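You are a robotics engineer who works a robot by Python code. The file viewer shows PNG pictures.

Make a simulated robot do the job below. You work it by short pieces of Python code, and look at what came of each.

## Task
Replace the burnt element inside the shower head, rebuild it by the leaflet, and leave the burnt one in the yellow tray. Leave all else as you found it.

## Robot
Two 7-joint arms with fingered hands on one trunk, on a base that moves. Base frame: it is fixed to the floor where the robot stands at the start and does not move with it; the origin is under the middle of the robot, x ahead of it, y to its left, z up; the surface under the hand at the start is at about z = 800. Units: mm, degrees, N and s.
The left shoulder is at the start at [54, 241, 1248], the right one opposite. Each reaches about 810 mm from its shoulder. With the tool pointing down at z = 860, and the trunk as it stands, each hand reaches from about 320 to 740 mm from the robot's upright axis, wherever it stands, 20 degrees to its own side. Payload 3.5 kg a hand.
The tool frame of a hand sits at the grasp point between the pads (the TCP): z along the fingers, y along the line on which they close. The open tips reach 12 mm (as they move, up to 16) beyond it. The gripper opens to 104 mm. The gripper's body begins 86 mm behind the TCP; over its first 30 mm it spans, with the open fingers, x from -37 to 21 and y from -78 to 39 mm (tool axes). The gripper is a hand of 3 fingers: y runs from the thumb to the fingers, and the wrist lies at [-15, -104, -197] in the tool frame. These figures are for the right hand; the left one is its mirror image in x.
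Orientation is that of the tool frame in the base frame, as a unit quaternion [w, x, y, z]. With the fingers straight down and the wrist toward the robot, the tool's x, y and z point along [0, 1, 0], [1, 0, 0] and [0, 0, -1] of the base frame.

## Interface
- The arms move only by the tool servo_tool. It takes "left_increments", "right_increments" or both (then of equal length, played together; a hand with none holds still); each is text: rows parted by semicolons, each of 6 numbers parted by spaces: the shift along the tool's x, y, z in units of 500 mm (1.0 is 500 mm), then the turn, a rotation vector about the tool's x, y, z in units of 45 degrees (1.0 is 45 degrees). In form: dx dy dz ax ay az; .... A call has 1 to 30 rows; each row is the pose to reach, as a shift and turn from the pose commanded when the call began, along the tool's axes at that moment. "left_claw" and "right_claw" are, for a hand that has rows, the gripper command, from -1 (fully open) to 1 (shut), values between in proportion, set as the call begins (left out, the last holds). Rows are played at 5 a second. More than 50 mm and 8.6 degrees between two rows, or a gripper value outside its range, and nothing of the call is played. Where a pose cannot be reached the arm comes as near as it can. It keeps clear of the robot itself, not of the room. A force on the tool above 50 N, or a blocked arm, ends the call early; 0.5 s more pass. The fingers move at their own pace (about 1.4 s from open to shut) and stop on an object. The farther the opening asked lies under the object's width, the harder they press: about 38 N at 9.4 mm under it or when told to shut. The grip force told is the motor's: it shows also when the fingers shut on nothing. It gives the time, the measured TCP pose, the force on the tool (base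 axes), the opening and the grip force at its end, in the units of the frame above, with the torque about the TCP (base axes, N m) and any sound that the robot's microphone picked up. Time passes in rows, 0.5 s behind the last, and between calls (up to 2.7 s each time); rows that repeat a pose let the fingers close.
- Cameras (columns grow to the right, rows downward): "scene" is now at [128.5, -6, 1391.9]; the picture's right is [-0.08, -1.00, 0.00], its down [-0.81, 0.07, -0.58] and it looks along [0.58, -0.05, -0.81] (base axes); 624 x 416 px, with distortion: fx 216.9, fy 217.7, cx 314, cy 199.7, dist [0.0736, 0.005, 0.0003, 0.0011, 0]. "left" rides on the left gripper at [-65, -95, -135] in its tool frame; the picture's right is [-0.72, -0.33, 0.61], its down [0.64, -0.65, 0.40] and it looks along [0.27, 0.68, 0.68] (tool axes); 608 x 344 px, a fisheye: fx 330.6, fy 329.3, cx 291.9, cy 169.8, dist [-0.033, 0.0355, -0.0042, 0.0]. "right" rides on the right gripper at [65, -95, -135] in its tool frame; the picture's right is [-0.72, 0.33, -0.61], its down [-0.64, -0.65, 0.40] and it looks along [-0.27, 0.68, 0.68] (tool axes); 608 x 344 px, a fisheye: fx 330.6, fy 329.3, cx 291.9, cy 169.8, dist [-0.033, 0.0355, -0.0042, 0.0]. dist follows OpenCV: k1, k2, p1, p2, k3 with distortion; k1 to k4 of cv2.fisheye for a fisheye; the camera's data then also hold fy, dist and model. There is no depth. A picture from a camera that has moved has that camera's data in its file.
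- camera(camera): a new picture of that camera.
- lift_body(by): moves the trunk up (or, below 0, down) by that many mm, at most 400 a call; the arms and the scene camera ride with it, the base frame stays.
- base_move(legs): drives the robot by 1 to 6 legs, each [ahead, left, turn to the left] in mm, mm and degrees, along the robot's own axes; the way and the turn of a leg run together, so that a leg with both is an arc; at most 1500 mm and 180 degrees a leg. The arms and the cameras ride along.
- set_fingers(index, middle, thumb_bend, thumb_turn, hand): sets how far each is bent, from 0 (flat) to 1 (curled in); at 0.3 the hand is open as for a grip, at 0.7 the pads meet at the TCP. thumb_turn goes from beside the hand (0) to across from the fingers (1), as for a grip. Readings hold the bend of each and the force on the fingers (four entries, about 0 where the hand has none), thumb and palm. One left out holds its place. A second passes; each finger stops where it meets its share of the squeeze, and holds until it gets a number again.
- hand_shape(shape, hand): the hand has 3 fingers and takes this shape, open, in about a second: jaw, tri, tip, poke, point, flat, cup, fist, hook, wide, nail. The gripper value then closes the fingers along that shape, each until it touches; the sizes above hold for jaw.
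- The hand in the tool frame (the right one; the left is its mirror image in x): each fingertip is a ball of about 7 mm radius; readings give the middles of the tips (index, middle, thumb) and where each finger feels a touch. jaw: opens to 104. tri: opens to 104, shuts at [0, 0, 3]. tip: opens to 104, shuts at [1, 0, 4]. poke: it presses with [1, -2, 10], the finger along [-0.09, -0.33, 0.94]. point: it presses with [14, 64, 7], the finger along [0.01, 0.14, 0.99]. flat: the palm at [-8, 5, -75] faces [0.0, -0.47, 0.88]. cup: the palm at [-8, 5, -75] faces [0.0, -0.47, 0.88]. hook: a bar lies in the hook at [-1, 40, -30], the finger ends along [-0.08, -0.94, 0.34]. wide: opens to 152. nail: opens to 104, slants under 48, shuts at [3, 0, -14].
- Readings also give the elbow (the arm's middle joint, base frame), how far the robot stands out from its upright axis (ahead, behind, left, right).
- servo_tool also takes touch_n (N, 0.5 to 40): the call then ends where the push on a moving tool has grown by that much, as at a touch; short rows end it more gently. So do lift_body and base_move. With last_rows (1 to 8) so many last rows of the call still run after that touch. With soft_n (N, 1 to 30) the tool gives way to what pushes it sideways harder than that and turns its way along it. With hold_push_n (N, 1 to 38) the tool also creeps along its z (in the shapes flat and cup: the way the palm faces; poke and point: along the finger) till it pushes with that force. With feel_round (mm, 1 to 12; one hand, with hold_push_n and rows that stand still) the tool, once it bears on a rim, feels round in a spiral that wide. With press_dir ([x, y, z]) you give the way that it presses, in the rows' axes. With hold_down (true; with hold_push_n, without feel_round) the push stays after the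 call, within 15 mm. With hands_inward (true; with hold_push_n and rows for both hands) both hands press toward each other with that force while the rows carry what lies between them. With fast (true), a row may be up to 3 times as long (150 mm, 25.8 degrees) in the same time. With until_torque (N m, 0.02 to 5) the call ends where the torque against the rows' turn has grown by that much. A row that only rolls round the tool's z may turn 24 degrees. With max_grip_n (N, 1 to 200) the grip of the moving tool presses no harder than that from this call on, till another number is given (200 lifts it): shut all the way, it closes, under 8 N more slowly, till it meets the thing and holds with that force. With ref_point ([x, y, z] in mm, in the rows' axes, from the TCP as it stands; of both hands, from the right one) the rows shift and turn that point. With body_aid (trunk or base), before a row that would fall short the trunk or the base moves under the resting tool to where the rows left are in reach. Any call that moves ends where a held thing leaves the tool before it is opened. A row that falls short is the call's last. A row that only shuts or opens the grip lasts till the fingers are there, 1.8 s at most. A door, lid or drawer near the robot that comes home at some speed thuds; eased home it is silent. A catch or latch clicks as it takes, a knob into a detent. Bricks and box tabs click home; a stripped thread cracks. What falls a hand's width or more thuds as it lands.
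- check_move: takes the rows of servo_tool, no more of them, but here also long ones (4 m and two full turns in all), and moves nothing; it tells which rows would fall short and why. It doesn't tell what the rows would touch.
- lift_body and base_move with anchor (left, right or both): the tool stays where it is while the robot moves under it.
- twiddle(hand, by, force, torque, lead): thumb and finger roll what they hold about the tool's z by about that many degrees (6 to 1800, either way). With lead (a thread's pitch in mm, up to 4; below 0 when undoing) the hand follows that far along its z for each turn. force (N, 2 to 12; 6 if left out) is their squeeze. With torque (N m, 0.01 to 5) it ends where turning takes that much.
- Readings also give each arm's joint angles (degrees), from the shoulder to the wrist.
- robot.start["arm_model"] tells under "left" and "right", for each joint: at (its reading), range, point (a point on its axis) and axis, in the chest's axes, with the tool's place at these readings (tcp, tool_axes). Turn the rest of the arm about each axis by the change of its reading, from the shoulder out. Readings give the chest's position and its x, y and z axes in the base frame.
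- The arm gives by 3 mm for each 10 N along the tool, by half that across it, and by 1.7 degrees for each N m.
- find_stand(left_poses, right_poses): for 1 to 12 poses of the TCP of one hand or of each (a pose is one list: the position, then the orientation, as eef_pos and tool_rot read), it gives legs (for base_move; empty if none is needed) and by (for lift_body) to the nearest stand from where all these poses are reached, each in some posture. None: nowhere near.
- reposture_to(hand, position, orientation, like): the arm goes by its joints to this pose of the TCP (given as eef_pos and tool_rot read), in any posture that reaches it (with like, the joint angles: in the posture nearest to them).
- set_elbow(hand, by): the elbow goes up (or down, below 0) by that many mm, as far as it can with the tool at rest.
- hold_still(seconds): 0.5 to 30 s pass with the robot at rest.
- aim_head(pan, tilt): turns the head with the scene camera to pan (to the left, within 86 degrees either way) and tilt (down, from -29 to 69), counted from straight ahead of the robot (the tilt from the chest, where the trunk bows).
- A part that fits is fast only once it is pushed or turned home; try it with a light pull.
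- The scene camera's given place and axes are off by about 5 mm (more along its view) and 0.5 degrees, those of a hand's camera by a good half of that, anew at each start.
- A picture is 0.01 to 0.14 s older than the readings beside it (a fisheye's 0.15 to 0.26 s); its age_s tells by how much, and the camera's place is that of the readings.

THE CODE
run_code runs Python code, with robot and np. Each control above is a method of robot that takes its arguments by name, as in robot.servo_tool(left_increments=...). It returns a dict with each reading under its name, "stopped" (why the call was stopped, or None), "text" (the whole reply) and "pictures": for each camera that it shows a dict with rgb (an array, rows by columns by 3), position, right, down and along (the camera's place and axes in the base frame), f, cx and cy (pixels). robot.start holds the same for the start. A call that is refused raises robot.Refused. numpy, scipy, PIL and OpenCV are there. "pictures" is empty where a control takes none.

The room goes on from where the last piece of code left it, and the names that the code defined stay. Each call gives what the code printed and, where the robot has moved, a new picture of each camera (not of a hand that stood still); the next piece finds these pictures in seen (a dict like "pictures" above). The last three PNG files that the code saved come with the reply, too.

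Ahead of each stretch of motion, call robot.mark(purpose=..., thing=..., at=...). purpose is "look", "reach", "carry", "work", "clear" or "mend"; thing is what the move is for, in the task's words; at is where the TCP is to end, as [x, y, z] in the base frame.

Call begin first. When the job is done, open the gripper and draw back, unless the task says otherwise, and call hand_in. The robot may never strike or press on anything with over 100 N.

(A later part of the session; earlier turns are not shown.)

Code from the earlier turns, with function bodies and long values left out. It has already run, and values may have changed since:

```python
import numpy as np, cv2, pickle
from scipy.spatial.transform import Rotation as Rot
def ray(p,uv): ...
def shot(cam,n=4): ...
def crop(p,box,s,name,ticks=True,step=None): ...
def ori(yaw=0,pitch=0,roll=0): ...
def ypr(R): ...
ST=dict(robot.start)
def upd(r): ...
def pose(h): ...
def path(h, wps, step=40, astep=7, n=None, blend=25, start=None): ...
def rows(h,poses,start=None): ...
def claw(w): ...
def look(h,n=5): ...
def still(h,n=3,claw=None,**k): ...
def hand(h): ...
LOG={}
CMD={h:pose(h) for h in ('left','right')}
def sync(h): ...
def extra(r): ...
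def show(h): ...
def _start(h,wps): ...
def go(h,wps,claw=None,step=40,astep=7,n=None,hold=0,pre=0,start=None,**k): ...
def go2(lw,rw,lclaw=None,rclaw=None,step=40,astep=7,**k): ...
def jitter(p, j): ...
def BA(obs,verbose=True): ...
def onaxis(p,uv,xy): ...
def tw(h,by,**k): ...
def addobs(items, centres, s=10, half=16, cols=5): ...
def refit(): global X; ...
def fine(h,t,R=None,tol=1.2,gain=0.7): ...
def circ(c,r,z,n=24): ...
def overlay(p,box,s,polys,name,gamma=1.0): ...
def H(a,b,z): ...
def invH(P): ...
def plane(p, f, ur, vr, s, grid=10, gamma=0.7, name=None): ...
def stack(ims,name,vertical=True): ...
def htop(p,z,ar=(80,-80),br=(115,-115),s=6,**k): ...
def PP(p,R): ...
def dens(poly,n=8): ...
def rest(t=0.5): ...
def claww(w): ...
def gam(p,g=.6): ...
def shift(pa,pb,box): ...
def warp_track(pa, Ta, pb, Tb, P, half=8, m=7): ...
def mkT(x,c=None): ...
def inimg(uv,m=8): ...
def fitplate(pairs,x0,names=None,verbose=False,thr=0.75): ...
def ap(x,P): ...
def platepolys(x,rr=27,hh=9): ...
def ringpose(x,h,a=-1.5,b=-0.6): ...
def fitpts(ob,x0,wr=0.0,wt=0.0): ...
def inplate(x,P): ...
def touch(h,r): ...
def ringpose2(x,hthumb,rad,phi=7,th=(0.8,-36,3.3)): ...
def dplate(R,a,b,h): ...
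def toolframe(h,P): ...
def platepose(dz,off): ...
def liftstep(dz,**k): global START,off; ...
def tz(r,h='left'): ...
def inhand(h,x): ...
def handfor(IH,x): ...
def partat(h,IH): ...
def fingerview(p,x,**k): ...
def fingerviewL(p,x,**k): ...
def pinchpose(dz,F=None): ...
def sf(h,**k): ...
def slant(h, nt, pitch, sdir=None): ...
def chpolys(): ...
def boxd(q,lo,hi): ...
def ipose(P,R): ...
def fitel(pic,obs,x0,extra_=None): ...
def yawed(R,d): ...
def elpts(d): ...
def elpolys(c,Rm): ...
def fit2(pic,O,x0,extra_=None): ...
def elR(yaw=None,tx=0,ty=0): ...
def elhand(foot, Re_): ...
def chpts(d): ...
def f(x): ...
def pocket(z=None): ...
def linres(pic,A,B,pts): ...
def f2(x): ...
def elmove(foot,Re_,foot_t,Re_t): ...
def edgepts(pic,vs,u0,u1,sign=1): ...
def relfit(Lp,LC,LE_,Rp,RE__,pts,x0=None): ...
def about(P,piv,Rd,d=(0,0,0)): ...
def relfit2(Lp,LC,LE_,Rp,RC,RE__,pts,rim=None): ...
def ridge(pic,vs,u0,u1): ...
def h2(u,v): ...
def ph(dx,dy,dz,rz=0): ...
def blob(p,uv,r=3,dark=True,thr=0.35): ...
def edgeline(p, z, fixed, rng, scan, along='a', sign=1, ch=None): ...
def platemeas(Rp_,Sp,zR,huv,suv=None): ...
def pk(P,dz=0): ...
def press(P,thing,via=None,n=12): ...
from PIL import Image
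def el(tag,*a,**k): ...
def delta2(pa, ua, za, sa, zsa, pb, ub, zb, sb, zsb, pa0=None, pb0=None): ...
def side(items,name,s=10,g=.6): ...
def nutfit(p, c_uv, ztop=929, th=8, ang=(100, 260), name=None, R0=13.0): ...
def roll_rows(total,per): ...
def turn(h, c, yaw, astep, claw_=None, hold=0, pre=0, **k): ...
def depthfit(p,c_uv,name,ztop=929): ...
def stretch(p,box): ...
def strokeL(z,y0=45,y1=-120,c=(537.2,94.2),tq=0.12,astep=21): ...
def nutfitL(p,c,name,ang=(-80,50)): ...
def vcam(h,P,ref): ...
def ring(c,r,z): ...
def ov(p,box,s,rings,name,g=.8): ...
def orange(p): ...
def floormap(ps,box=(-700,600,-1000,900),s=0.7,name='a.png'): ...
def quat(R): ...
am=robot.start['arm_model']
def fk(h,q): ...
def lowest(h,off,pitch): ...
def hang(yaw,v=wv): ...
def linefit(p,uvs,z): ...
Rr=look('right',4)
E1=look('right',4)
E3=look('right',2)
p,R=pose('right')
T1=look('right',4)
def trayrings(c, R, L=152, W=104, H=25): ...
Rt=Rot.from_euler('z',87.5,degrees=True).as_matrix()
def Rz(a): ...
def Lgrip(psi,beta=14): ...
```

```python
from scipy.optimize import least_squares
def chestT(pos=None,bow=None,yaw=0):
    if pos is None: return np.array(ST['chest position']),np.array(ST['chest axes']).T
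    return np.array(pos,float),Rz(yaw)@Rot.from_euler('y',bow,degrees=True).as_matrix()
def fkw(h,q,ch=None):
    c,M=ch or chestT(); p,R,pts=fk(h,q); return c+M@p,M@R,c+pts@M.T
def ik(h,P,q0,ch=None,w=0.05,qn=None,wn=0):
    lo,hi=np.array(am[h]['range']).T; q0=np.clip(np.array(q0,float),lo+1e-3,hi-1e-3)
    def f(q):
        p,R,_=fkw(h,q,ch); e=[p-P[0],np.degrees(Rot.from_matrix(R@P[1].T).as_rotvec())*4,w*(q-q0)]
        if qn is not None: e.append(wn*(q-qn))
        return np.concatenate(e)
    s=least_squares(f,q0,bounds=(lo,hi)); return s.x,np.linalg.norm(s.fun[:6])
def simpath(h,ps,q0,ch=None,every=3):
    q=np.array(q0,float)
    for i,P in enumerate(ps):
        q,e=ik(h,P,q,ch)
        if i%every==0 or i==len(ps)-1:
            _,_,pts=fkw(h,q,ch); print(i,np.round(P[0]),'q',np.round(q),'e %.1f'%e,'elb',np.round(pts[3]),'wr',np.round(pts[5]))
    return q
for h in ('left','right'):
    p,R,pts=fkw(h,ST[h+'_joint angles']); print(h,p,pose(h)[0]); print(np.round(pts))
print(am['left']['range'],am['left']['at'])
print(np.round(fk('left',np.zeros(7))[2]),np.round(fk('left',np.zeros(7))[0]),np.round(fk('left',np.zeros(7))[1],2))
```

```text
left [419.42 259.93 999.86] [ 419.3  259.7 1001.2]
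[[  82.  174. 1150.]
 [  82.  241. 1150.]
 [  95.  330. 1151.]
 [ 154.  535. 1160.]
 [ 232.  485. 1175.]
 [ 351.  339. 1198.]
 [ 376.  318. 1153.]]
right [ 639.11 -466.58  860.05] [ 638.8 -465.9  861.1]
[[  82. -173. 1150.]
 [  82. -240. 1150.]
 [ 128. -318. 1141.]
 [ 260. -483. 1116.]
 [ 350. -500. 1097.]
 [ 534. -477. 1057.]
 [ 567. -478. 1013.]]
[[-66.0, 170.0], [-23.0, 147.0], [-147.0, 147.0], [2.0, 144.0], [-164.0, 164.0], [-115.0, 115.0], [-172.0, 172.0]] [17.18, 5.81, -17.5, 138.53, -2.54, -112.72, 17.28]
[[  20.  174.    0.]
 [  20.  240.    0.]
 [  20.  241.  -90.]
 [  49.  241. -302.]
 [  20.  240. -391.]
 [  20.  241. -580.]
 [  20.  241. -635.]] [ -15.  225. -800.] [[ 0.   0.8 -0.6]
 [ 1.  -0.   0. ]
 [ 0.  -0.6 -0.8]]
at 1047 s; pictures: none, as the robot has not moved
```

```python
def Lhang(yaw,beta=14,lean=0):
    # tray vertical, opening toward yaw+90; lean>0 tips the tray back (opening up)
    psi=yaw+90; R=Lgrip(psi,beta); return Rot.from_rotvec(R[:,1]*np.radians(-(90-lean))).as_matrix()@R
print(np.round(Lhang(0),2),ypr(Lhang(0)))
q0=ST['left_joint angles']
for psi,C in ((-40,np.array([610,70,1050.])),):
    a=Rz(psi)@[1,0,0]; rgt=Rz(psi)@[0,-1,0]; RL=Lgrip(psi); PL=C-a*65
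    ps=path('left',[(PL-a*50,RL),(PL,RL)],step=50,astep=8)
    qh=simpath('left',ps,q0)
    ps=path('right',[((620,-400,950),ori(5)),((590,-150,1075),ori(psi+70)),(C+rgt*50+[0,0,5],ori(psi+90))],step=50,astep=8)
    qr=simpath('right',ps,ST['right_joint angles'],every=5)
    print('then hang (robot backed off; same chest-relative frame)')
    ps=path('left',[((480,260,950),Lhang(-110,lean=45)),((330,330,680),Lhang(-90)),((170,200,420),Lhang(-90))],step=50,astep=8,start=(PL,RL))
    q1=simpath('left',ps,qh)
chL=chestT((135,0,906),20)
for yaw in (-90,-45,0):
    R=Lhang(yaw); P=np.array([154,240,336.])-R@np.array([15,-104,-197.])
    q,e=ik('left',(P,R),q1,chL); print(yaw,np.round(P),np.round(q),e,np.round(fkw('left',q,chL)[2][3])); q1=q
```

```text
[[ 0.    1.    0.  ]
 [ 0.97 -0.    0.24]
 [ 0.24  0.   -0.97]] [-0. -0. 14.]
0 [ 423.  256. 1003.] q [107.  82. -86. 133.  89. -58.  10.] e 0.0 elb [ 151.  536. 1160.] wr [ 345.  337. 1196.]
3 [ 441.  236. 1011.] q [104.  86. -88. 140.  74. -43.   3.] e 0.0 elb [ 132.  540. 1154.] wr [ 318.  331. 1172.]
6 [ 459.  215. 1020.] q [ 99.  88. -92. 142.  55. -24.  -3.] e 0.0 elb [ 121.  541. 1148.] wr [ 308.  333. 1136.]
9 [ 477.  195. 1029.] q [ 75.  86. -78. 138.  10.  -5.  16.] e 0.5 elb [ 128.  540. 1135.] wr [ 320.  340. 1095.]
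12 [ 495.  174. 1037.] q [ 36.  76. -40. 128.   3.  12.  -1.] e 0.0 elb [ 142.  529. 1076.] wr [ 354.  347. 1055.]
15 [ 513.  154. 1046.] q [ 40.  64. -42. 114.  -8.  33. -12.] e 0.0 elb [ 175.  505. 1033.] wr [ 408.  350. 1026.]
18 [ 560.  112. 1050.] q [ 52.  50. -48.  98. -17.  42. -14.] e 0.0 elb [ 237.  459. 1007.] wr [ 478.  317. 1017.]
0 [ 634. -450.  882.] q [ 92.  60. -92.  71.  79. -45.  17.] e 0.0 elb [ 254. -488. 1125.] wr [ 529. -463. 1079.]
5 [ 604. -265. 1018.] q [107.  54. -88.  94.  80. -63.  24.] e 0.0 elb [ 280. -468. 1175.] wr [ 510. -312. 1215.]
10 [ 583.  -40. 1063.] q [111.  26. -85.  86.  86. -66.  21.] e 0.0 elb [ 360. -348. 1204.] wr [ 515. -121. 1260.]
12 [ 578.   32. 1055.] q [109.  15. -84.  78.  88. -64.  15.] e 0.0 elb [ 376. -291. 1200.] wr [ 522.  -58. 1252.]
then hang (robot backed off; same chest-relative frame)
0 [ 553.  124. 1041.] q [ 51.  54. -49. 101. -17.  39. -11.] e 0.0 elb [ 224.  473. 1017.] wr [ 464.  328. 1020.]
3 [516. 193. 995.] q [ 53.  74. -57. 114. -19.  29.   7.] e 0.0 elb [ 165.  524. 1083.] wr [ 401.  378. 1043.]
6 [478. 261. 947.] q [ 57.  87. -64. 120. -39.  28.  40.] e 0.0 elb [ 122.  540. 1130.] wr [ 363.  414. 1062.]
9 [410. 293. 825.] q [ 49.  88. -73. 119. -49.  24.  54.] e 0.0 elb [ 113.  541. 1126.] wr [323. 421. 985.]
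12 [343. 324. 703.] q [ 44.  81. -82. 108. -58.  24.  69.] e 0.0 elb [ 127.  534. 1089.] wr [300. 432. 894.]
15 [274. 284. 589.] q [ 29.  67. -84.  98. -57.  11.  61.] e 0.0 elb [ 132.  507. 1013.] wr [241. 389. 784.]
18 [205. 228. 476.] q [  6.  44. -66.  75. -53.  13.  38.] e 0.1 elb [ 79. 433. 916.] wr [172. 333. 672.]
20 [170. 200. 420.] q [  0.  29. -53.  55. -50.  21.  20.] e 0.0 elb [ 53. 365. 875.] wr [137. 304. 615.]
-90 [187. 136. 141.] [  6.  14. -44.  42. -49.  22.   4.] 0.09405658411016865 [101. 295. 606.]
-45 [251. 190. 141.] [  0.   4. -10.  41. -33.  19.  -4.] 0.07332646327616622 [ 79. 254. 606.]
0 [258. 273. 141.] [  2.  -9.  26.  41. -19.  18. -12.] 0.06799879192835259 [ 86. 206. 606.]
at 1047 s; pictures: none, as the robot has not moved
```

```python
robot.mark(purpose='mend',thing='yellow tray (borrowed as a scoop for the fallen knob)',at=[639.5,-465,829.5])
r=go('right',[((639.5,-465,829.5),ori(-2.5))],claw=claw(24),step=10,touch_n=5,hold=1)
r=still('right',6,claw=1,max_grip_n=22); hand('right'); touch('right',r)
LOG['tray_grip']=pose('right')
T2=look('right',3); crop(gam(T2,.7),(100,40,420,344),3,'a.png')
```

```text
right p [ 639.6 -467.2  829.2] ypr [-2.27  0.08 -0.08] F [0.1, 0.4, 0.0] T [0.01, -0.01, -0.01] w 21.2 g 0.0 | t 1048.3
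right p [ 639.6 -467.5  829.4] ypr [-2.27  0.08 -0.08] F [-0.4, -0.6, 0.1] T [-0.02, 0.0, -0.01] w 0.0 g 21.8 | t 1050.3
   tips [[8.9, 3.4, 3.0], [-11.5, 5.3, 3.8], [0.7, -7.0, 2.0]] ff [13.6, 7.4, 0.1, 0.1, 21.2, 0.0]
    ['right_touch: [[9.9, 0.3, 2.8], [-11.7, 1.4, 3.0], [1.4, -2.4, 2.2]]']
at 1050 s; pictures: scene, right, a.png
```

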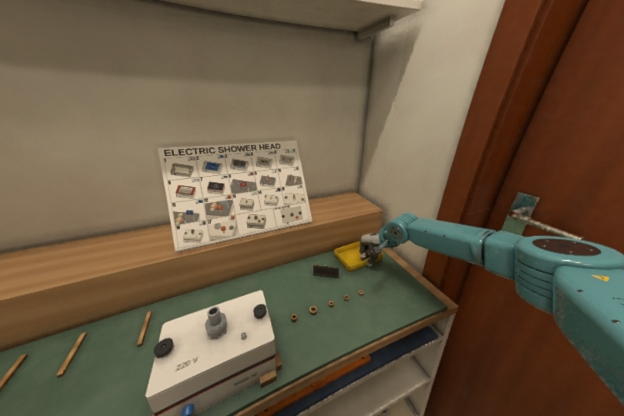

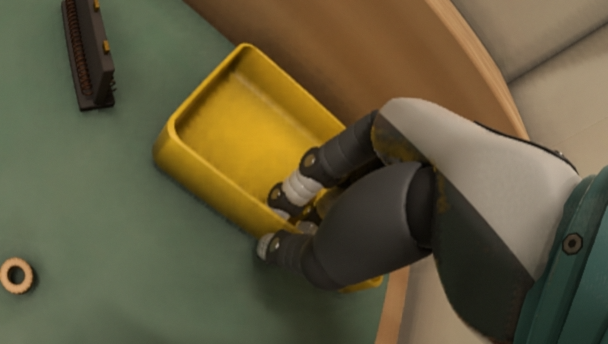

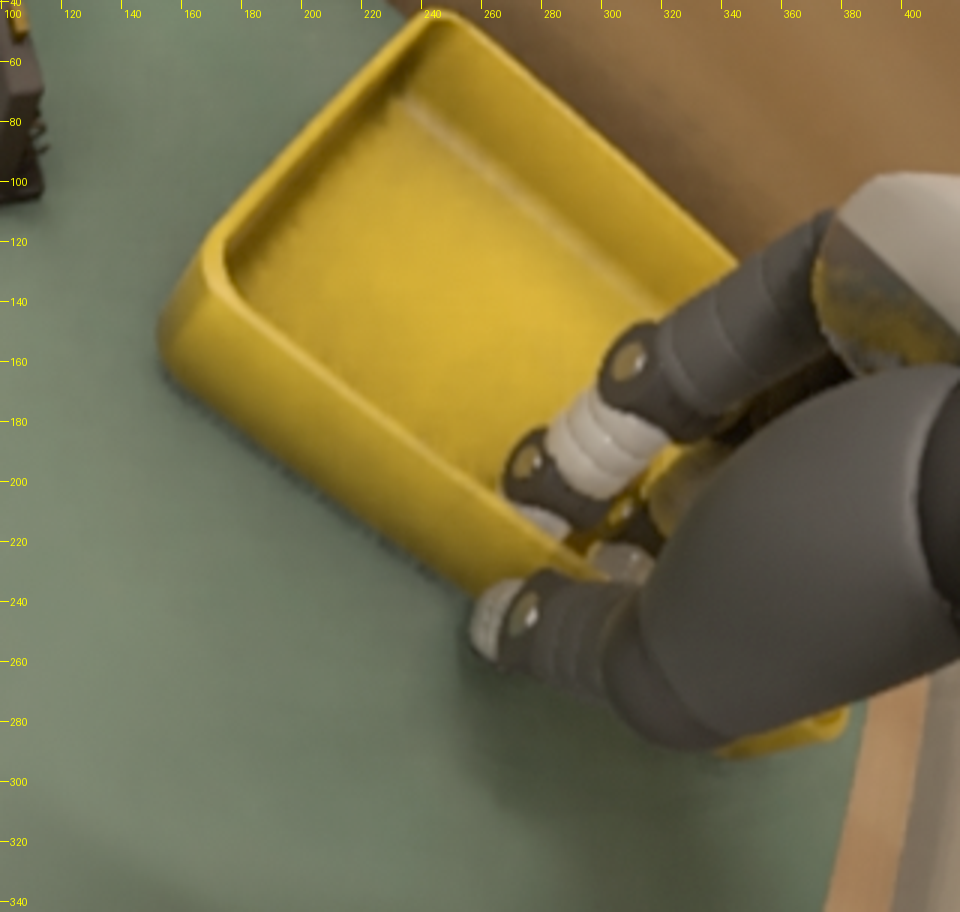

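```python
p,R=pose('right')
r=go('right',[(p+[-3,0,20],R),(p+[-12,8,60],R)],step=14,hold=2); hand('right'); touch('right',r)
T3=look('right',3)
a=Image.fromarray(gam(T2,.7)['rgb']); b=Image.fromarray(gam(T3,.7)['rgb'])
Image.blend(a,b,.5).crop((100,20,420,344)).resize((960,972),Image.BICUBIC).save('a.png')
```

```text
right p [ 625.7 -459.9  889.6] ypr [-2.27  0.   -0.16] F [0.1, 0.0, -0.8] T [-0.02, 0.02, 0.0] w 0.4 g 21.4 | t 1052.0
   tips [[9.5, 3.9, 3.2], [-10.3, 7.5, 4.3], [0.7, -7.0, 2.0]] ff [13.3, 7.7, 0.0, 0.0, 20.9, 0.0]
    ['right_touch: [[7.5, 0.5, 1.4], [-9.9, 2.0, 3.8], [2.1, -2.2, 2.5]]']
at 1052 s; pictures: scene, right, a.png
```

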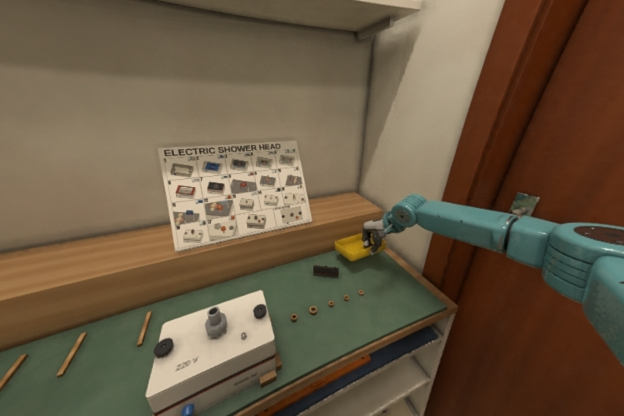

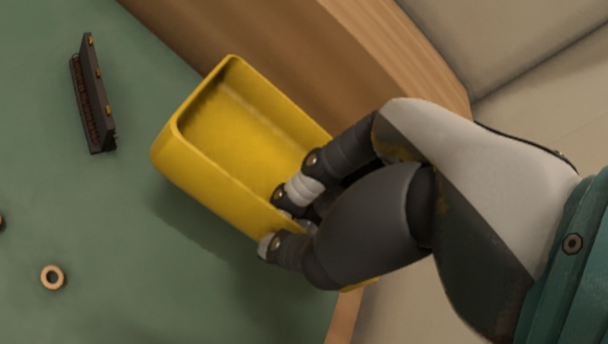

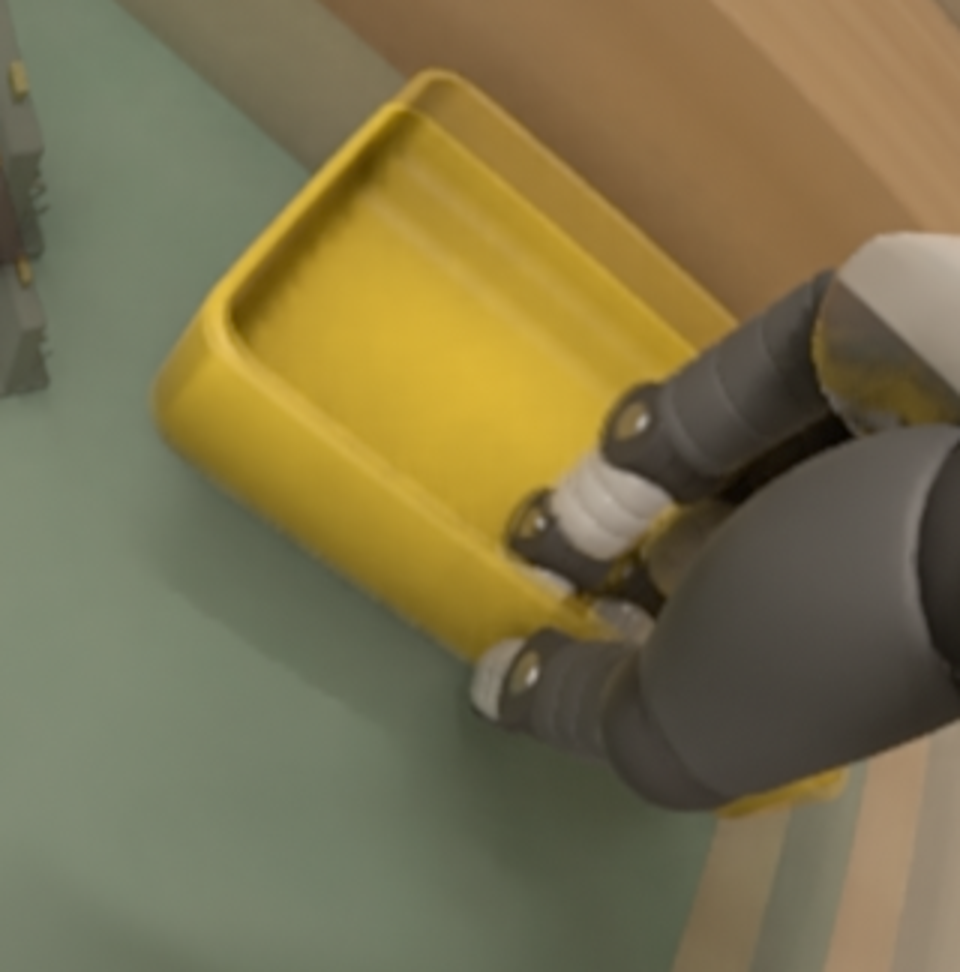

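```python
def ymask(p):
    a=cv2.GaussianBlur(p['rgb'].astype(np.float32),(0,0),0.6); 
    s=(np.minimum(a[...,0],a[...,1]*1.25)-a[...,2])/(a[...,0]+15)
    return s,a
def ycontour(p,thr=.6,box=None,bad=None):
    s,a=ymask(p); k=4
    S_=cv2.resize(s,None,fx=k,fy=k,interpolation=cv2.INTER_CUBIC); m=(S_>thr).astype(np.uint8)
    if box is not None:
        mm=np.zeros_like(m); mm[box[1]*k:box[3]*k,box[0]*k:box[2]*k]=1; m*=mm
    m=cv2.morphologyEx(m,cv2.MORPH_OPEN,np.ones((7,7),np.uint8))
    cs,_=cv2.findContours(m,cv2.RETR_EXTERNAL,cv2.CHAIN_APPROX_NONE); cs=[c[:,0] for c in cs if cv2.contourArea(c)>800]
    uv=(np.concatenate(cs)[::8]+.5)/k-.5
    if bad is not None:
        ok=~bad[np.clip(uv[:,1].round().astype(int),0,bad.shape[0]-1),np.clip(uv[:,0].round().astype(int),0,bad.shape[1]-1)]; uv=uv[ok]
    return uv
def traypts(L,W,H,rc=8):
    t=np.radians(np.linspace(0,90,5)); P=[]
    for sx,sy,o in ((1,1,0),(-1,1,90),(-1,-1,180),(1,-1,270)):
        for a in t+np.radians(o): P.append([sx*(L/2-rc)+rc*np.cos(a),sy*(W/2-rc)+rc*np.sin(a)])
    P=np.array(P); return np.concatenate([np.c_[P,np.zeros(len(P))],np.c_[P,np.full(len(P),H)]])
from scipy.spatial import ConvexHull
def hulldist(p,rays,X):
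    # signed angular distance (px) of rays from the silhouette of the convex hull of X
    D=X-p['position']; D/=np.linalg.norm(D,axis=1)[:,None]; m=D.mean(0); m/=np.linalg.norm(m)
    e1=np.cross(m,[.3,.5,.8]); e1/=np.linalg.norm(e1); e2=np.cross(m,e1)
    g=np.c_[D@e1,D@e2]/(D@m)[:,None]; v=ConvexHull(g).vertices
    N=np.cross(D[np.roll(v,-1)],D[v]); N/=np.linalg.norm(N,axis=1)[:,None]
    return (rays@N.T).max(1)*p['f']
def raysof(p,uv): return np.array([ray(p,u) for u in uv])
def trayloops(c,R,dim):
    X=c+traypts(*dim)@R.T; out=[]
    for Q in (X[:20],X[20:]):
        Q=np.vstack([Q,Q[:1]]); out.append(np.concatenate([np.linspace(Q[i],Q[i+1],6) for i in range(20)]))
    return out
pics=[E1,E3,T1]
ims=[]
for p in pics+[T3]:
    s,a=ymask(p); ims.append((np.clip(s,0,1)*255).astype(np.uint8))
Image.fromarray(np.vstack([np.hstack(ims[:2]),np.hstack(ims[2:])])).save('a.png')
```

```text
at 1052 s; pictures: a.png
```

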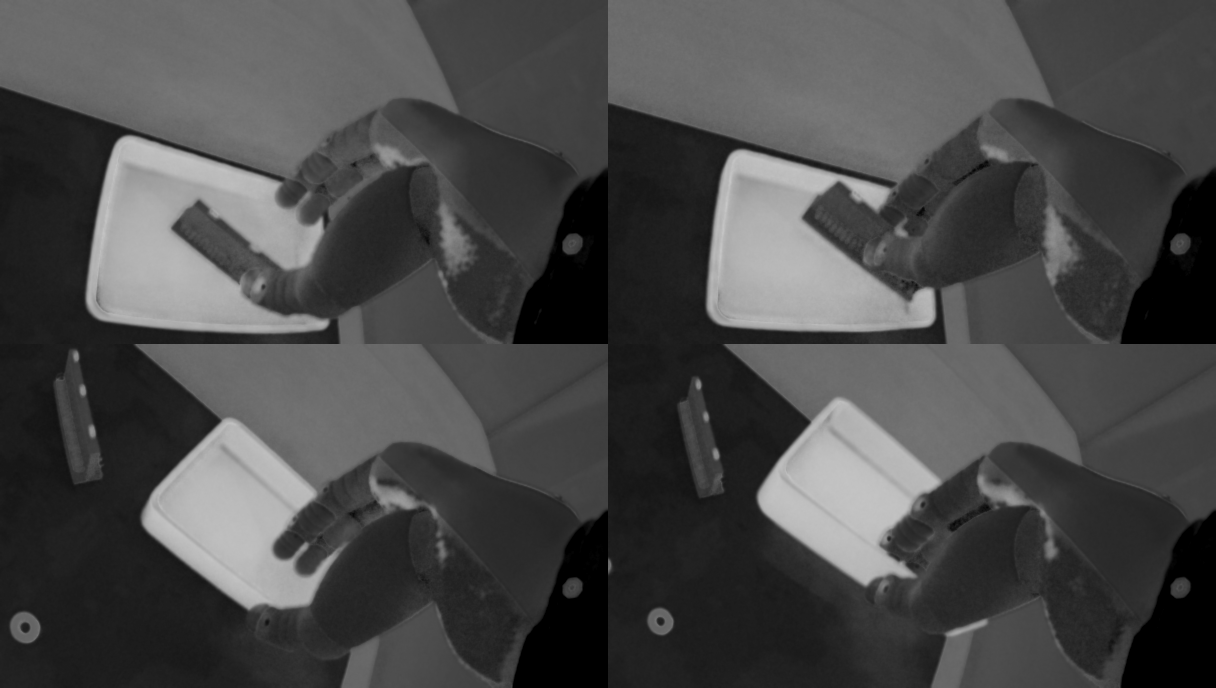

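```python
def hullrays(p,thr=.58,box=None,tol=1.0):
    uv=ycontour(p,thr,box); R_=raysof(p,uv); d=hulldist(p,R_,p['position']+R_*100)
    return R_[d>-tol],uv[d>-tol]
obs=[(p,)+hullrays(p,box=(0,0,365,344)) for p in (E1,E3,T1,Rr)]
def f(x):
    c=np.array([x[0],x[1],812.]); X=c+traypts(x[3],x[4],x[5],x[6])@Rz(x[2]).T
    return np.concatenate([hulldist(p,R_,X) for p,R_,uv in obs])
s=least_squares(f,[688.8,-466.2,87.5,152,104,25,8],loss='cauchy',f_scale=.7,diff_step=1e-4); print(s.x,np.median(np.abs(s.fun)),len(s.fun))
DIM=tuple(s.x[3:]); TRAY0=s.x[:3].copy()
def trayfit(obs,c0,R0,dim=None,prior=(0.05,0.05),extra_=None):
    X0=traypts(*(dim or DIM))
    def un(x): return c0+x[:3],Rot.from_rotvec(np.radians(x[3:])).as_matrix()@R0
    def f(x):
        c,R=un(x); e=[hulldist(p,R_,c+X0@R.T) for p,R_,uv in obs]+[prior[0]*x[:3],prior[1]*x[3:]]
        if extra_: e.append(extra_(c,R))
        return np.concatenate(e)
    s=least_squares(f,np.zeros(6),loss='cauchy',f_scale=3); s=least_squares(f,s.x,loss='cauchy',f_scale=.7); print('fit',np.round(s.x,1),'med',np.median(np.abs(s.fun)).round(2),len(s.fun)); return un(s.x)
Pg=LOG['tray_grip']; c_t=Pg[1].T@(np.array([*TRAY0[:2],812])-Pg[0]); R_t=Pg[1].T@Rz(TRAY0[2])
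p,R=pose('right'); o=[(T3,)+hullrays(T3,box=(0,0,400,344))]
c1,R1=trayfit(o,p+R@c_t,R@R_t); print(R.T@(c1-p),c_t,Rot.from_matrix(R1).as_euler('ZYX',degrees=True))
ov(T3,(100,20,420,344),3,trayloops(c1,R1,DIM),'a.png',g=.7); ov(E1,(60,110,380,344),3,trayloops(np.array([*TRAY0[:2],812]),Rz(TRAY0[2]),DIM),'b.png',g=.7)
```

```text
[ 686.38 -463.4    87.32  148.63  100.58   30.12    9.33] 0.6593455421480996 976
fit [-34.3   1.5  32.5   1.3  28.    5.9] med 0.22 174
[  6.    12.26 -15.09] [ 5.97 46.55 17.46] [93.05 -1.36 28.03]
at 1052 s; pictures: a.png, b.png
```

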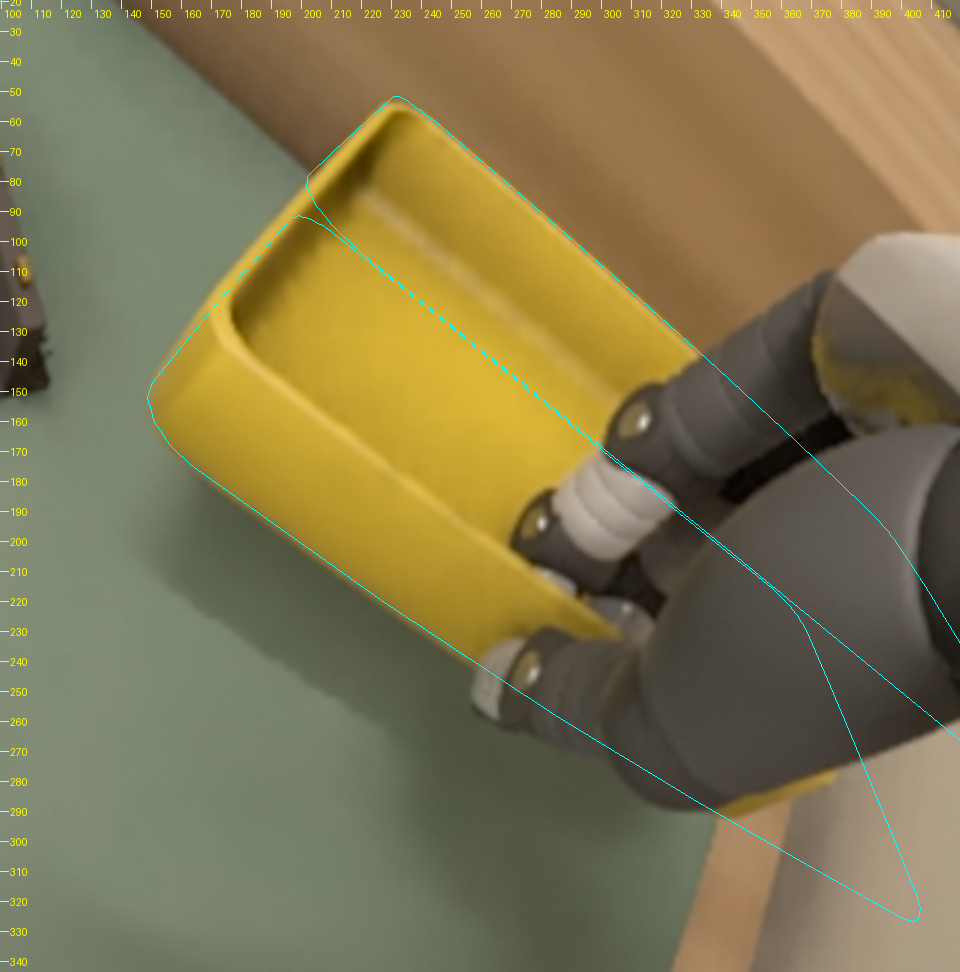

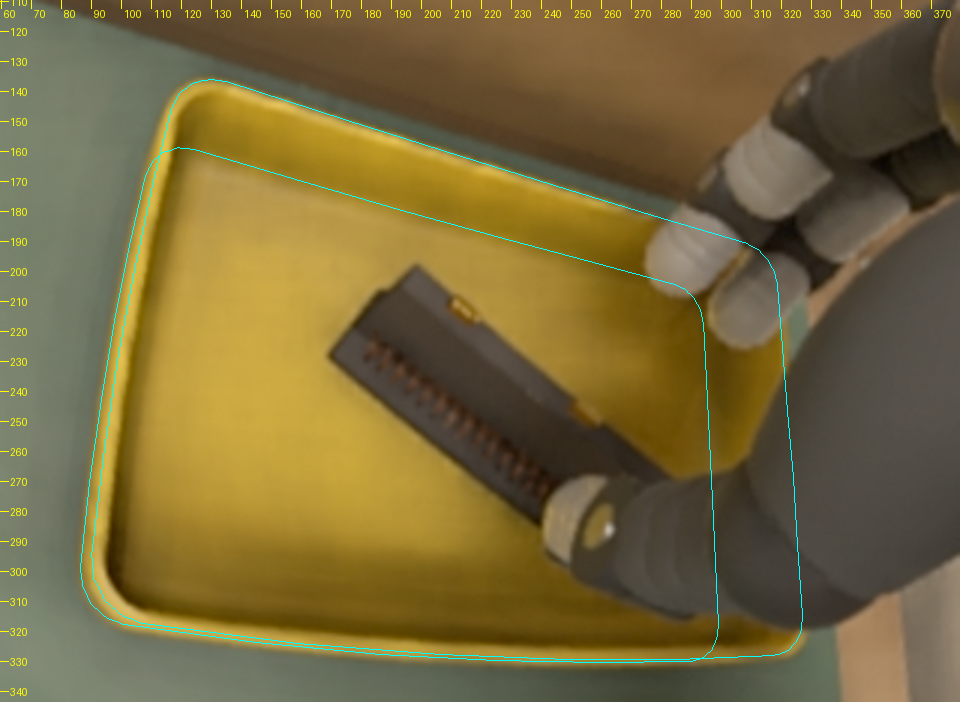

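```python
DIM=(150,100.3,30,9.5)
pin_t=R_t.T@(np.array([0,-1,3.])-c_t); print('pinch in tray frame',pin_t)
def fitR(obs,c0,R0):
    p,R=pose('right'); return trayfit(obs,c0,R0,extra_=lambda c,R_:(c+R_@pin_t-(p+R@np.array([0,-1,3.])))*.8)
p,R=pose('right'); Rd=Rot.from_rotvec(R[:,0]*np.radians(11)).as_matrix(); c0,R0=about((p+R@c_t,R@R_t),p,Rd)
c1,R1=fitR(o,c0,R0); print(R.T@(c1-p),c_t,Rot.from_matrix(R1).as_euler('ZYX',degrees=True))
ov(T3,(100,20,420,344),3,trayloops(c1,R1,DIM),'a.png',g=.7)
c_t2=R.T@(c1-p); R_t2=R.T@R1
```

```text
pinch in tray frame [-6.3  47.53 14.4 ]
fit [ 6.4  5.1  0.1  1.2 -0.3  5.6] med 0.18 177
[11.29 48.61 25.89] [ 5.97 46.55 17.46] [92.87 -1.08 10.82]
at 1052 s; pictures: a.png
```

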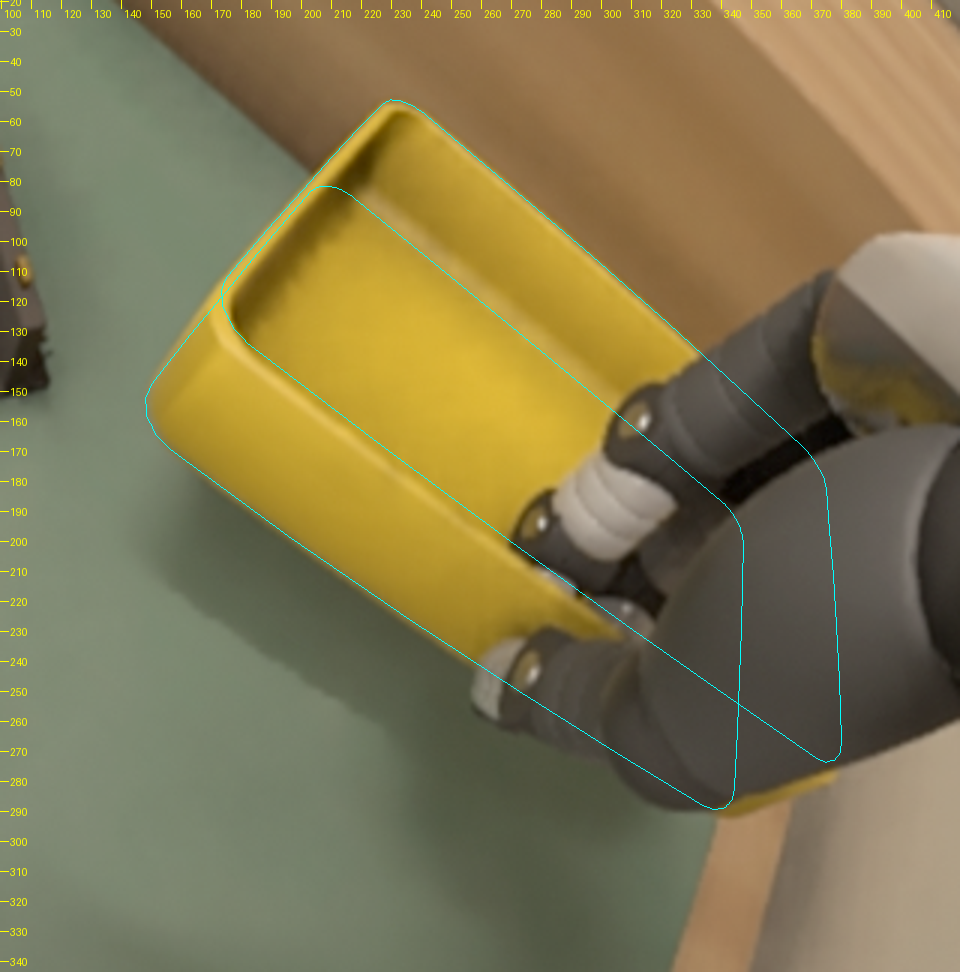

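```python
Ctr=np.array([610,70,1035.]); Rtr=Rz(140)
RRh=Rtr@R_t2.T; PRh=Ctr-RRh@c_t2; print(PRh,ypr(RRh))
b=np.radians(14); RLt=np.array([[np.sin(b),0,np.cos(b)],[0,1,0],[-np.cos(b),0,np.sin(b)]]).T; print(np.linalg.det(RLt))
def Lpose(c,R,back=0,x=64,y=0,z=11.7): return (c+R@np.array([x+back,y,z]),R@RLt)
lw=[Lpose(Ctr,Rtr,55)]
rw=[((618,-410,965),ori(4,3)),((595,-180,1062),ori(25,7)),(PRh,RRh)]
n=len(path('right',rw,40,7)); n=max(n,len(path('left',lw,40,7)))
r=robot.check_move(left_increments=rows('left',path('left',lw,40,7,n)),right_increments=rows('right',path('right',rw,40,7,n))); print(n,r['text'])
```

```text
[ 580.51   25.   1051.3 ] [44.77 10.88 -0.25]
1.0
20 every row is in reach
left fingertips at the last pose, as now bent (base frame): [[503.0, 122.0, 1047.0], [485.0, 181.0, 1044.0], [540.0, 168.0, 1047.0]]
right fingertips at the last pose, as now bent (base frame): [[580.0, 35.0, 1048.0], [595.0, 23.0, 1048.0], [578.0, 21.0, 1047.0]]
at 1052 s; pictures: scene
```

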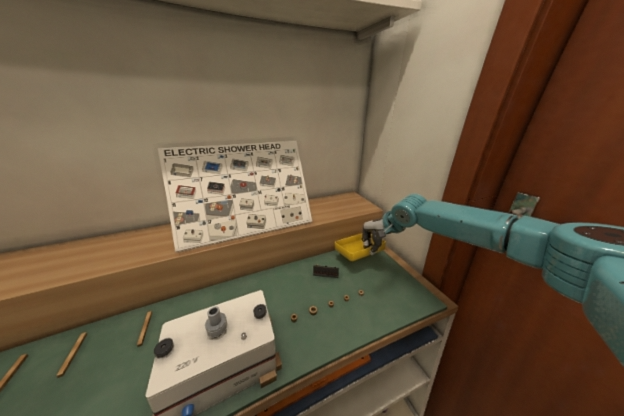

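```python
robot.mark(purpose='mend',thing='yellow tray (handed to the left hand, to scoop up the fallen knob)',at=list(np.round(PRh,1)))
r=upd(robot.hand_shape(shape='wide',hand='left')); hand('left')
def clw(w): return float(1-2*w/152)
r=go2(lw,rw,lclaw=clw(122),step=40,astep=7)
r=upd(robot.aim_head(pan=8,tilt=25))
hand('left'); hand('right'); print(ST['left_joint angles'],ST['left_elbow'],ST['stands out'])
H_L=look('left',4); H_R=look('right',4); H_S=shot('scene',4)
```

```text
tips [[-6.0, 82.0, -14.3], [11.3, 77.3, -9.8], [1.0, -82.3, -13.9]] ff [0.0, 0.1, 0.0, 0.1, 0.0, 0.0]
left p [ 518.4  146.6 1044.3] ypr [-130.28    0.23  103.76] F [-0.1, -0.7, -0.3] T [-0.01, -0.02, 0.01] w 122.3 g 0.2 | t 1057.8
right p [ 581.9   23.9 1050.2] ypr [44.49 10.7   0.01] F [-0.6, -0.2, -1.4] T [0.0, 0.06, 0.01] w 0.0 g 22.8 | t 1057.8
   tips [[-5.8, 68.8, -2.1], [11.1, 68.2, -0.7], [0.2, -68.1, -3.0]] ff [0.1, 0.0, 0.0, 0.0, 0.1, 0.0]
   tips [[4.0, 7.2, 3.5], [-11.2, 4.9, 3.0], [0.1, -5.6, 1.3]] ff [13.8, 6.5, 0.0, 0.0, 20.2, 0.1]
[29.7, 46.5, -20.0, 105.6, -36.1, 50.9, 1.9] [178.8, 449.8, 958.4] [625.0, 240.0, 529.0, 395.0]
at 1059 s; pictures: scene, right, left
```

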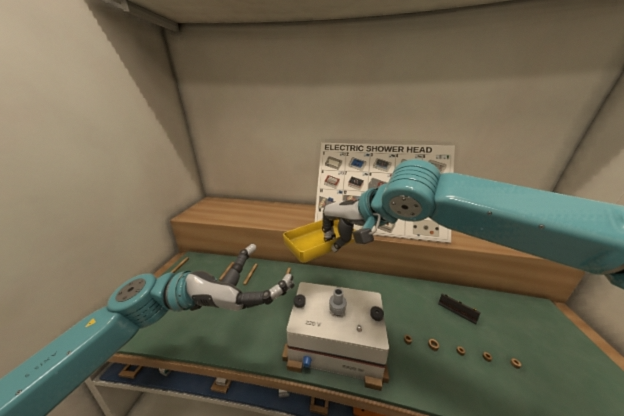

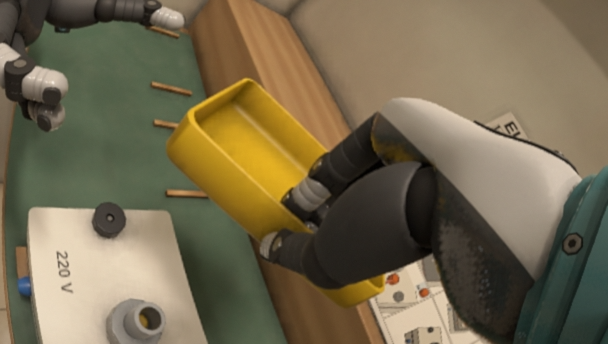

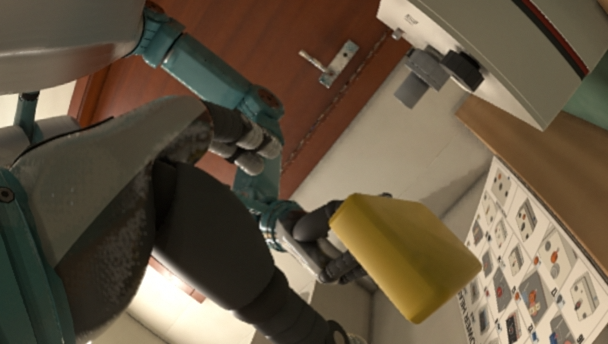

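```python
H_L=look('left',3); H_R=look('right',3); H_S=shot('scene',3)
oo=[(H_R,)+hullrays(H_R,box=(150,60,395,320)),(H_L,)+hullrays(H_L,thr=.55,box=(320,185,490,330)),(H_S,)+hullrays(H_S,box=(275,210,350,270))]
p,R=pose('right'); c0,R0=about((p+R@c_t2,R@R_t2),p,Rz(-18))
c1,R1=fitR(oo,c0,R0); print(c1,Rot.from_matrix(R1).as_euler('ZYX',degrees=True)); print('pinch',R1.T@(p+R@np.array([0,0,3.])-c1))
ov(H_R,(130,40,420,330),3,trayloops(c1,R1,DIM),'a.png',g=.7); ov(H_L,(280,150,520,344),4,trayloops(c1,R1,DIM),'b.png',g=.7); ov(H_S,(240,190,380,310),7,trayloops(c1,R1,DIM),'c.png',g=.7)
```

```text
fit [-6.4 -0.3 -2.2 -7.   5.7  6.3] med 0.55 340
[ 617.56   56.93 1031.83] [128.08   2.23   8.59]
pinch [-4.63 49.81  7.9 ]
at 1059 s; pictures: a.png, b.png, c.png
```

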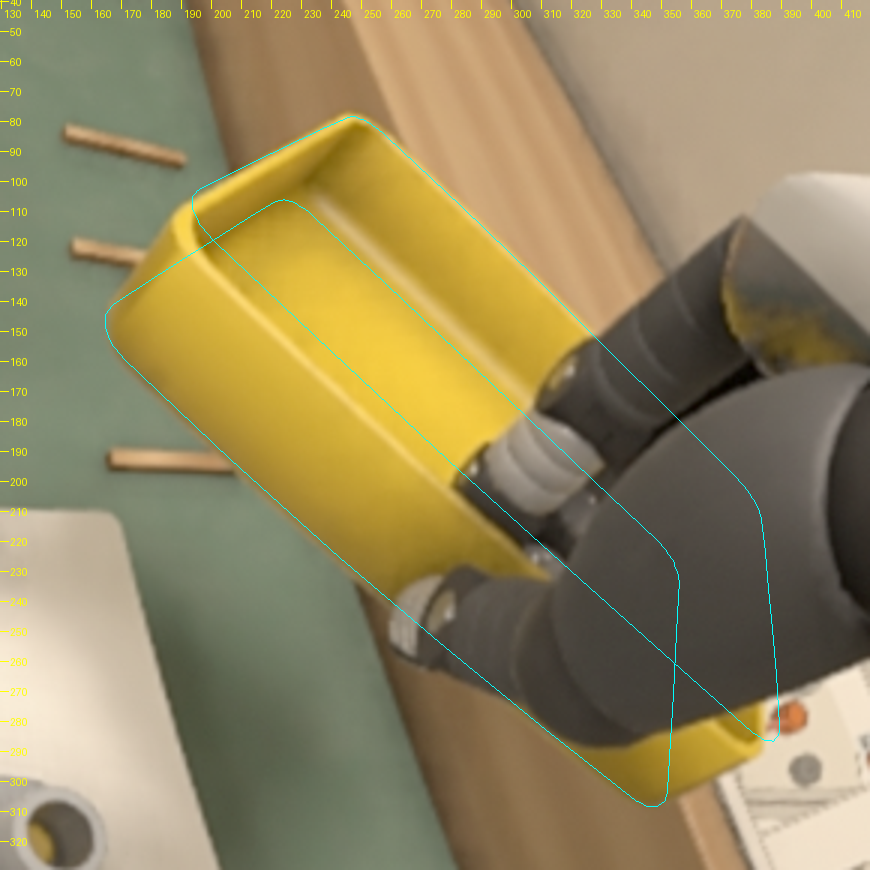

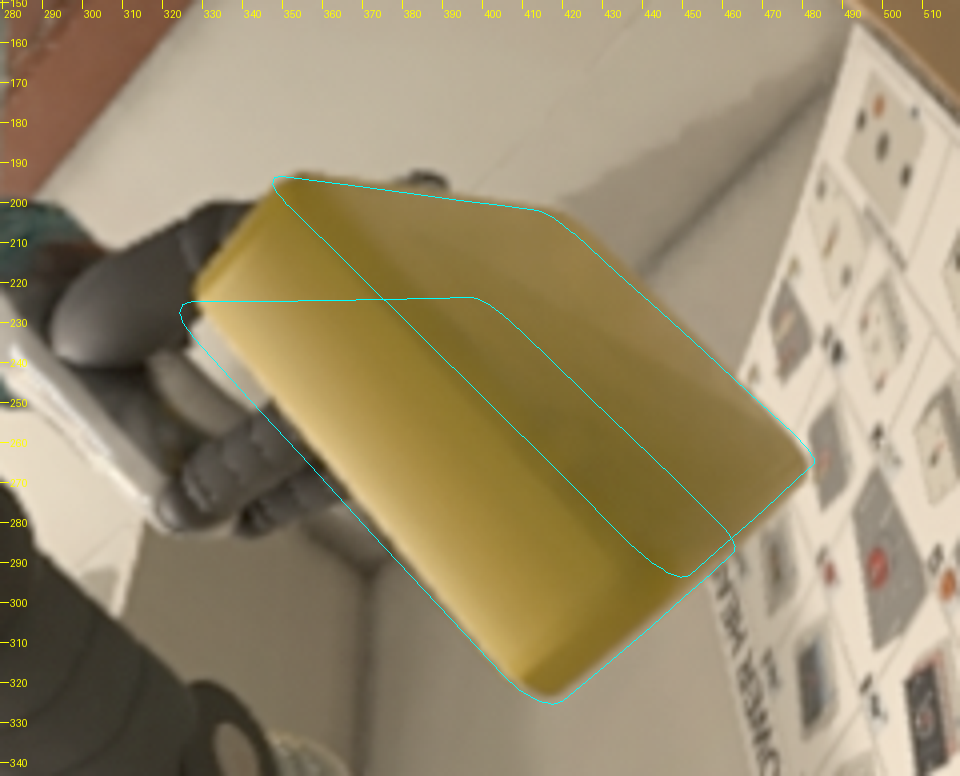

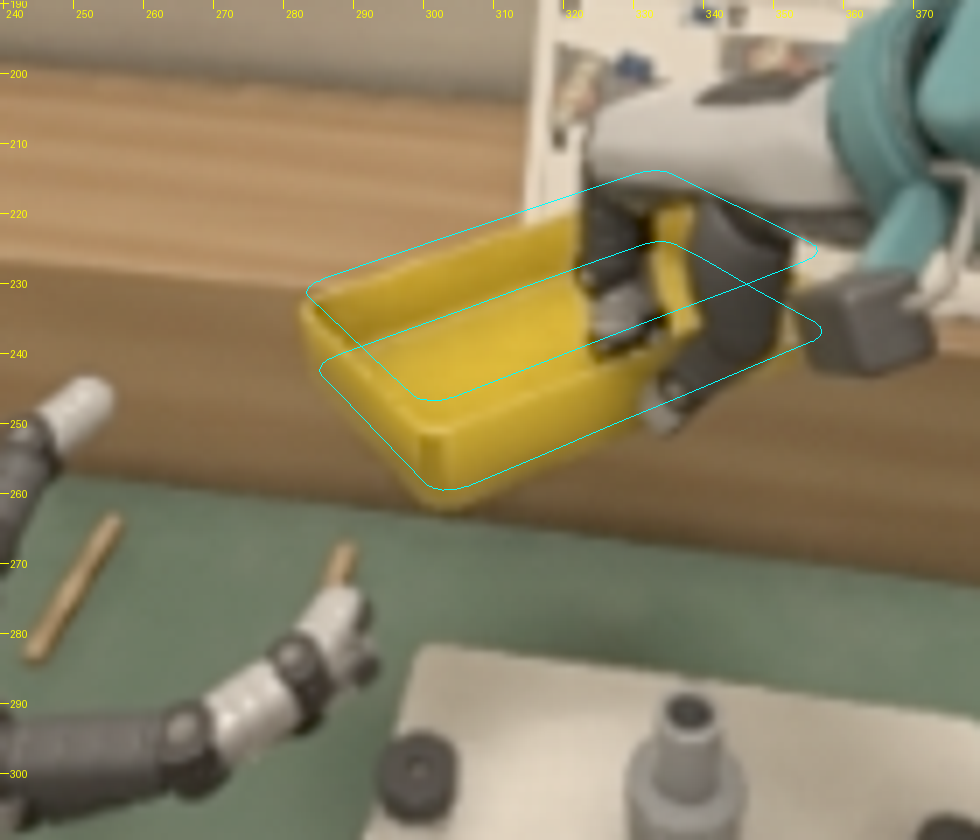

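```python
def ridge(p,a,b,n=12,w=4):
    g=cv2.GaussianBlur(p['rgb'].astype(np.float32).sum(2),(0,0),.7); a=np.array(a,float); b=np.array(b,float); d=(b-a)/np.linalg.norm(b-a); nn=np.array([-d[1],d[0]]); out=[]
    for t in np.linspace(0,1,n):
        ss=np.arange(-w,w,.1); q=a+(b-a)*t+ss[:,None]*nn
        v=cv2.remap(g,q[:,0].astype(np.float32)[None],q[:,1].astype(np.float32)[None],cv2.INTER_CUBIC)[0]; out.append(q[v.argmax()])
    return np.array(out)
rimH=raysof(H_R,ridge(H_R,(195,130),(275,202))); rimT1=raysof(T1,ridge(T1,(165,175),(255,245)))
def linedist(p,rays,A,B):
    n=np.cross(A-p['position'],B-p['position']); n/=np.linalg.norm(n); return rays@n*p['f']
oo=[(H_R,)+hullrays(H_R,box=(150,60,395,320)),(H_L,)+hullrays(H_L,thr=.5,box=(320,185,490,330))]
def f(x,parts=False):
    dim=x[:4]; X0=traypts(*dim); e=[]
    c=np.array([x[4],x[5],812.]); Rm=Rz(x[6]); e+=[hulldist(p,R_,c+X0@Rm.T)*.5 for p,R_,uv in obs]
    A=np.array([50,dim[1]/2-1.2,dim[2]]); B=A*[-1,1,1]
    e.append(linedist(T1,rimT1,c+Rm@A,c+Rm@B)*2)
    c=c1+x[7:10]; Rm=Rot.from_rotvec(np.radians(x[10:13])).as_matrix()@R1
    e.append(hulldist(H_R,oo[0][1],c+X0@Rm.T)); e.append(linedist(H_R,rimH,c+Rm@A,c+Rm@B)*2)
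    e.append(hulldist(H_L,oo[1][1],c+x[13:16]+X0@Rm.T)); e.append(x[13:16]*.5)
    return (e,c,Rm) if parts else np.concatenate(e)
s=least_squares(f,np.r_[150,100,27,9,TRAY0,np.zeros(9)],loss='cauchy',f_scale=1.5); print(np.round(s.x,1)); e,c2,R2=f(s.x,True); print([np.median(np.abs(k)).round(2) for k in e])
DIM=tuple(s.x[:4]); dL=s.x[13:16]
print(c2,Rot.from_matrix(R2).as_euler('ZYX',degrees=True)); print('pinch',R2.T@(p+R@np.array([0,0,3.])-c2))
ov(H_R,(130,40,420,330),3,trayloops(c2,R2,DIM),'a.png',g=.7); ov(H_L,(280,150,520,344),4,trayloops(c2+dL,R2,DIM),'b.png',g=.7)
```

```text
[ 153.1  101.9   26.5    9.9  687.8 -465.9   87.     3.4    2.2   -0.8    2.1   -2.     0.4    0.3   -8.3    4.4]
[np.float64(0.41), np.float64(0.38), np.float64(1.26), np.float64(0.51), np.float64(1.84), np.float64(0.22), np.float64(0.99), np.float64(0.64), np.float64(2.22)]
[ 621.     59.09 1031.02] [128.37   1.86   5.73]
pinch [-3.88 53.48 10.83]
at 1059 s; pictures: a.png, b.png
```

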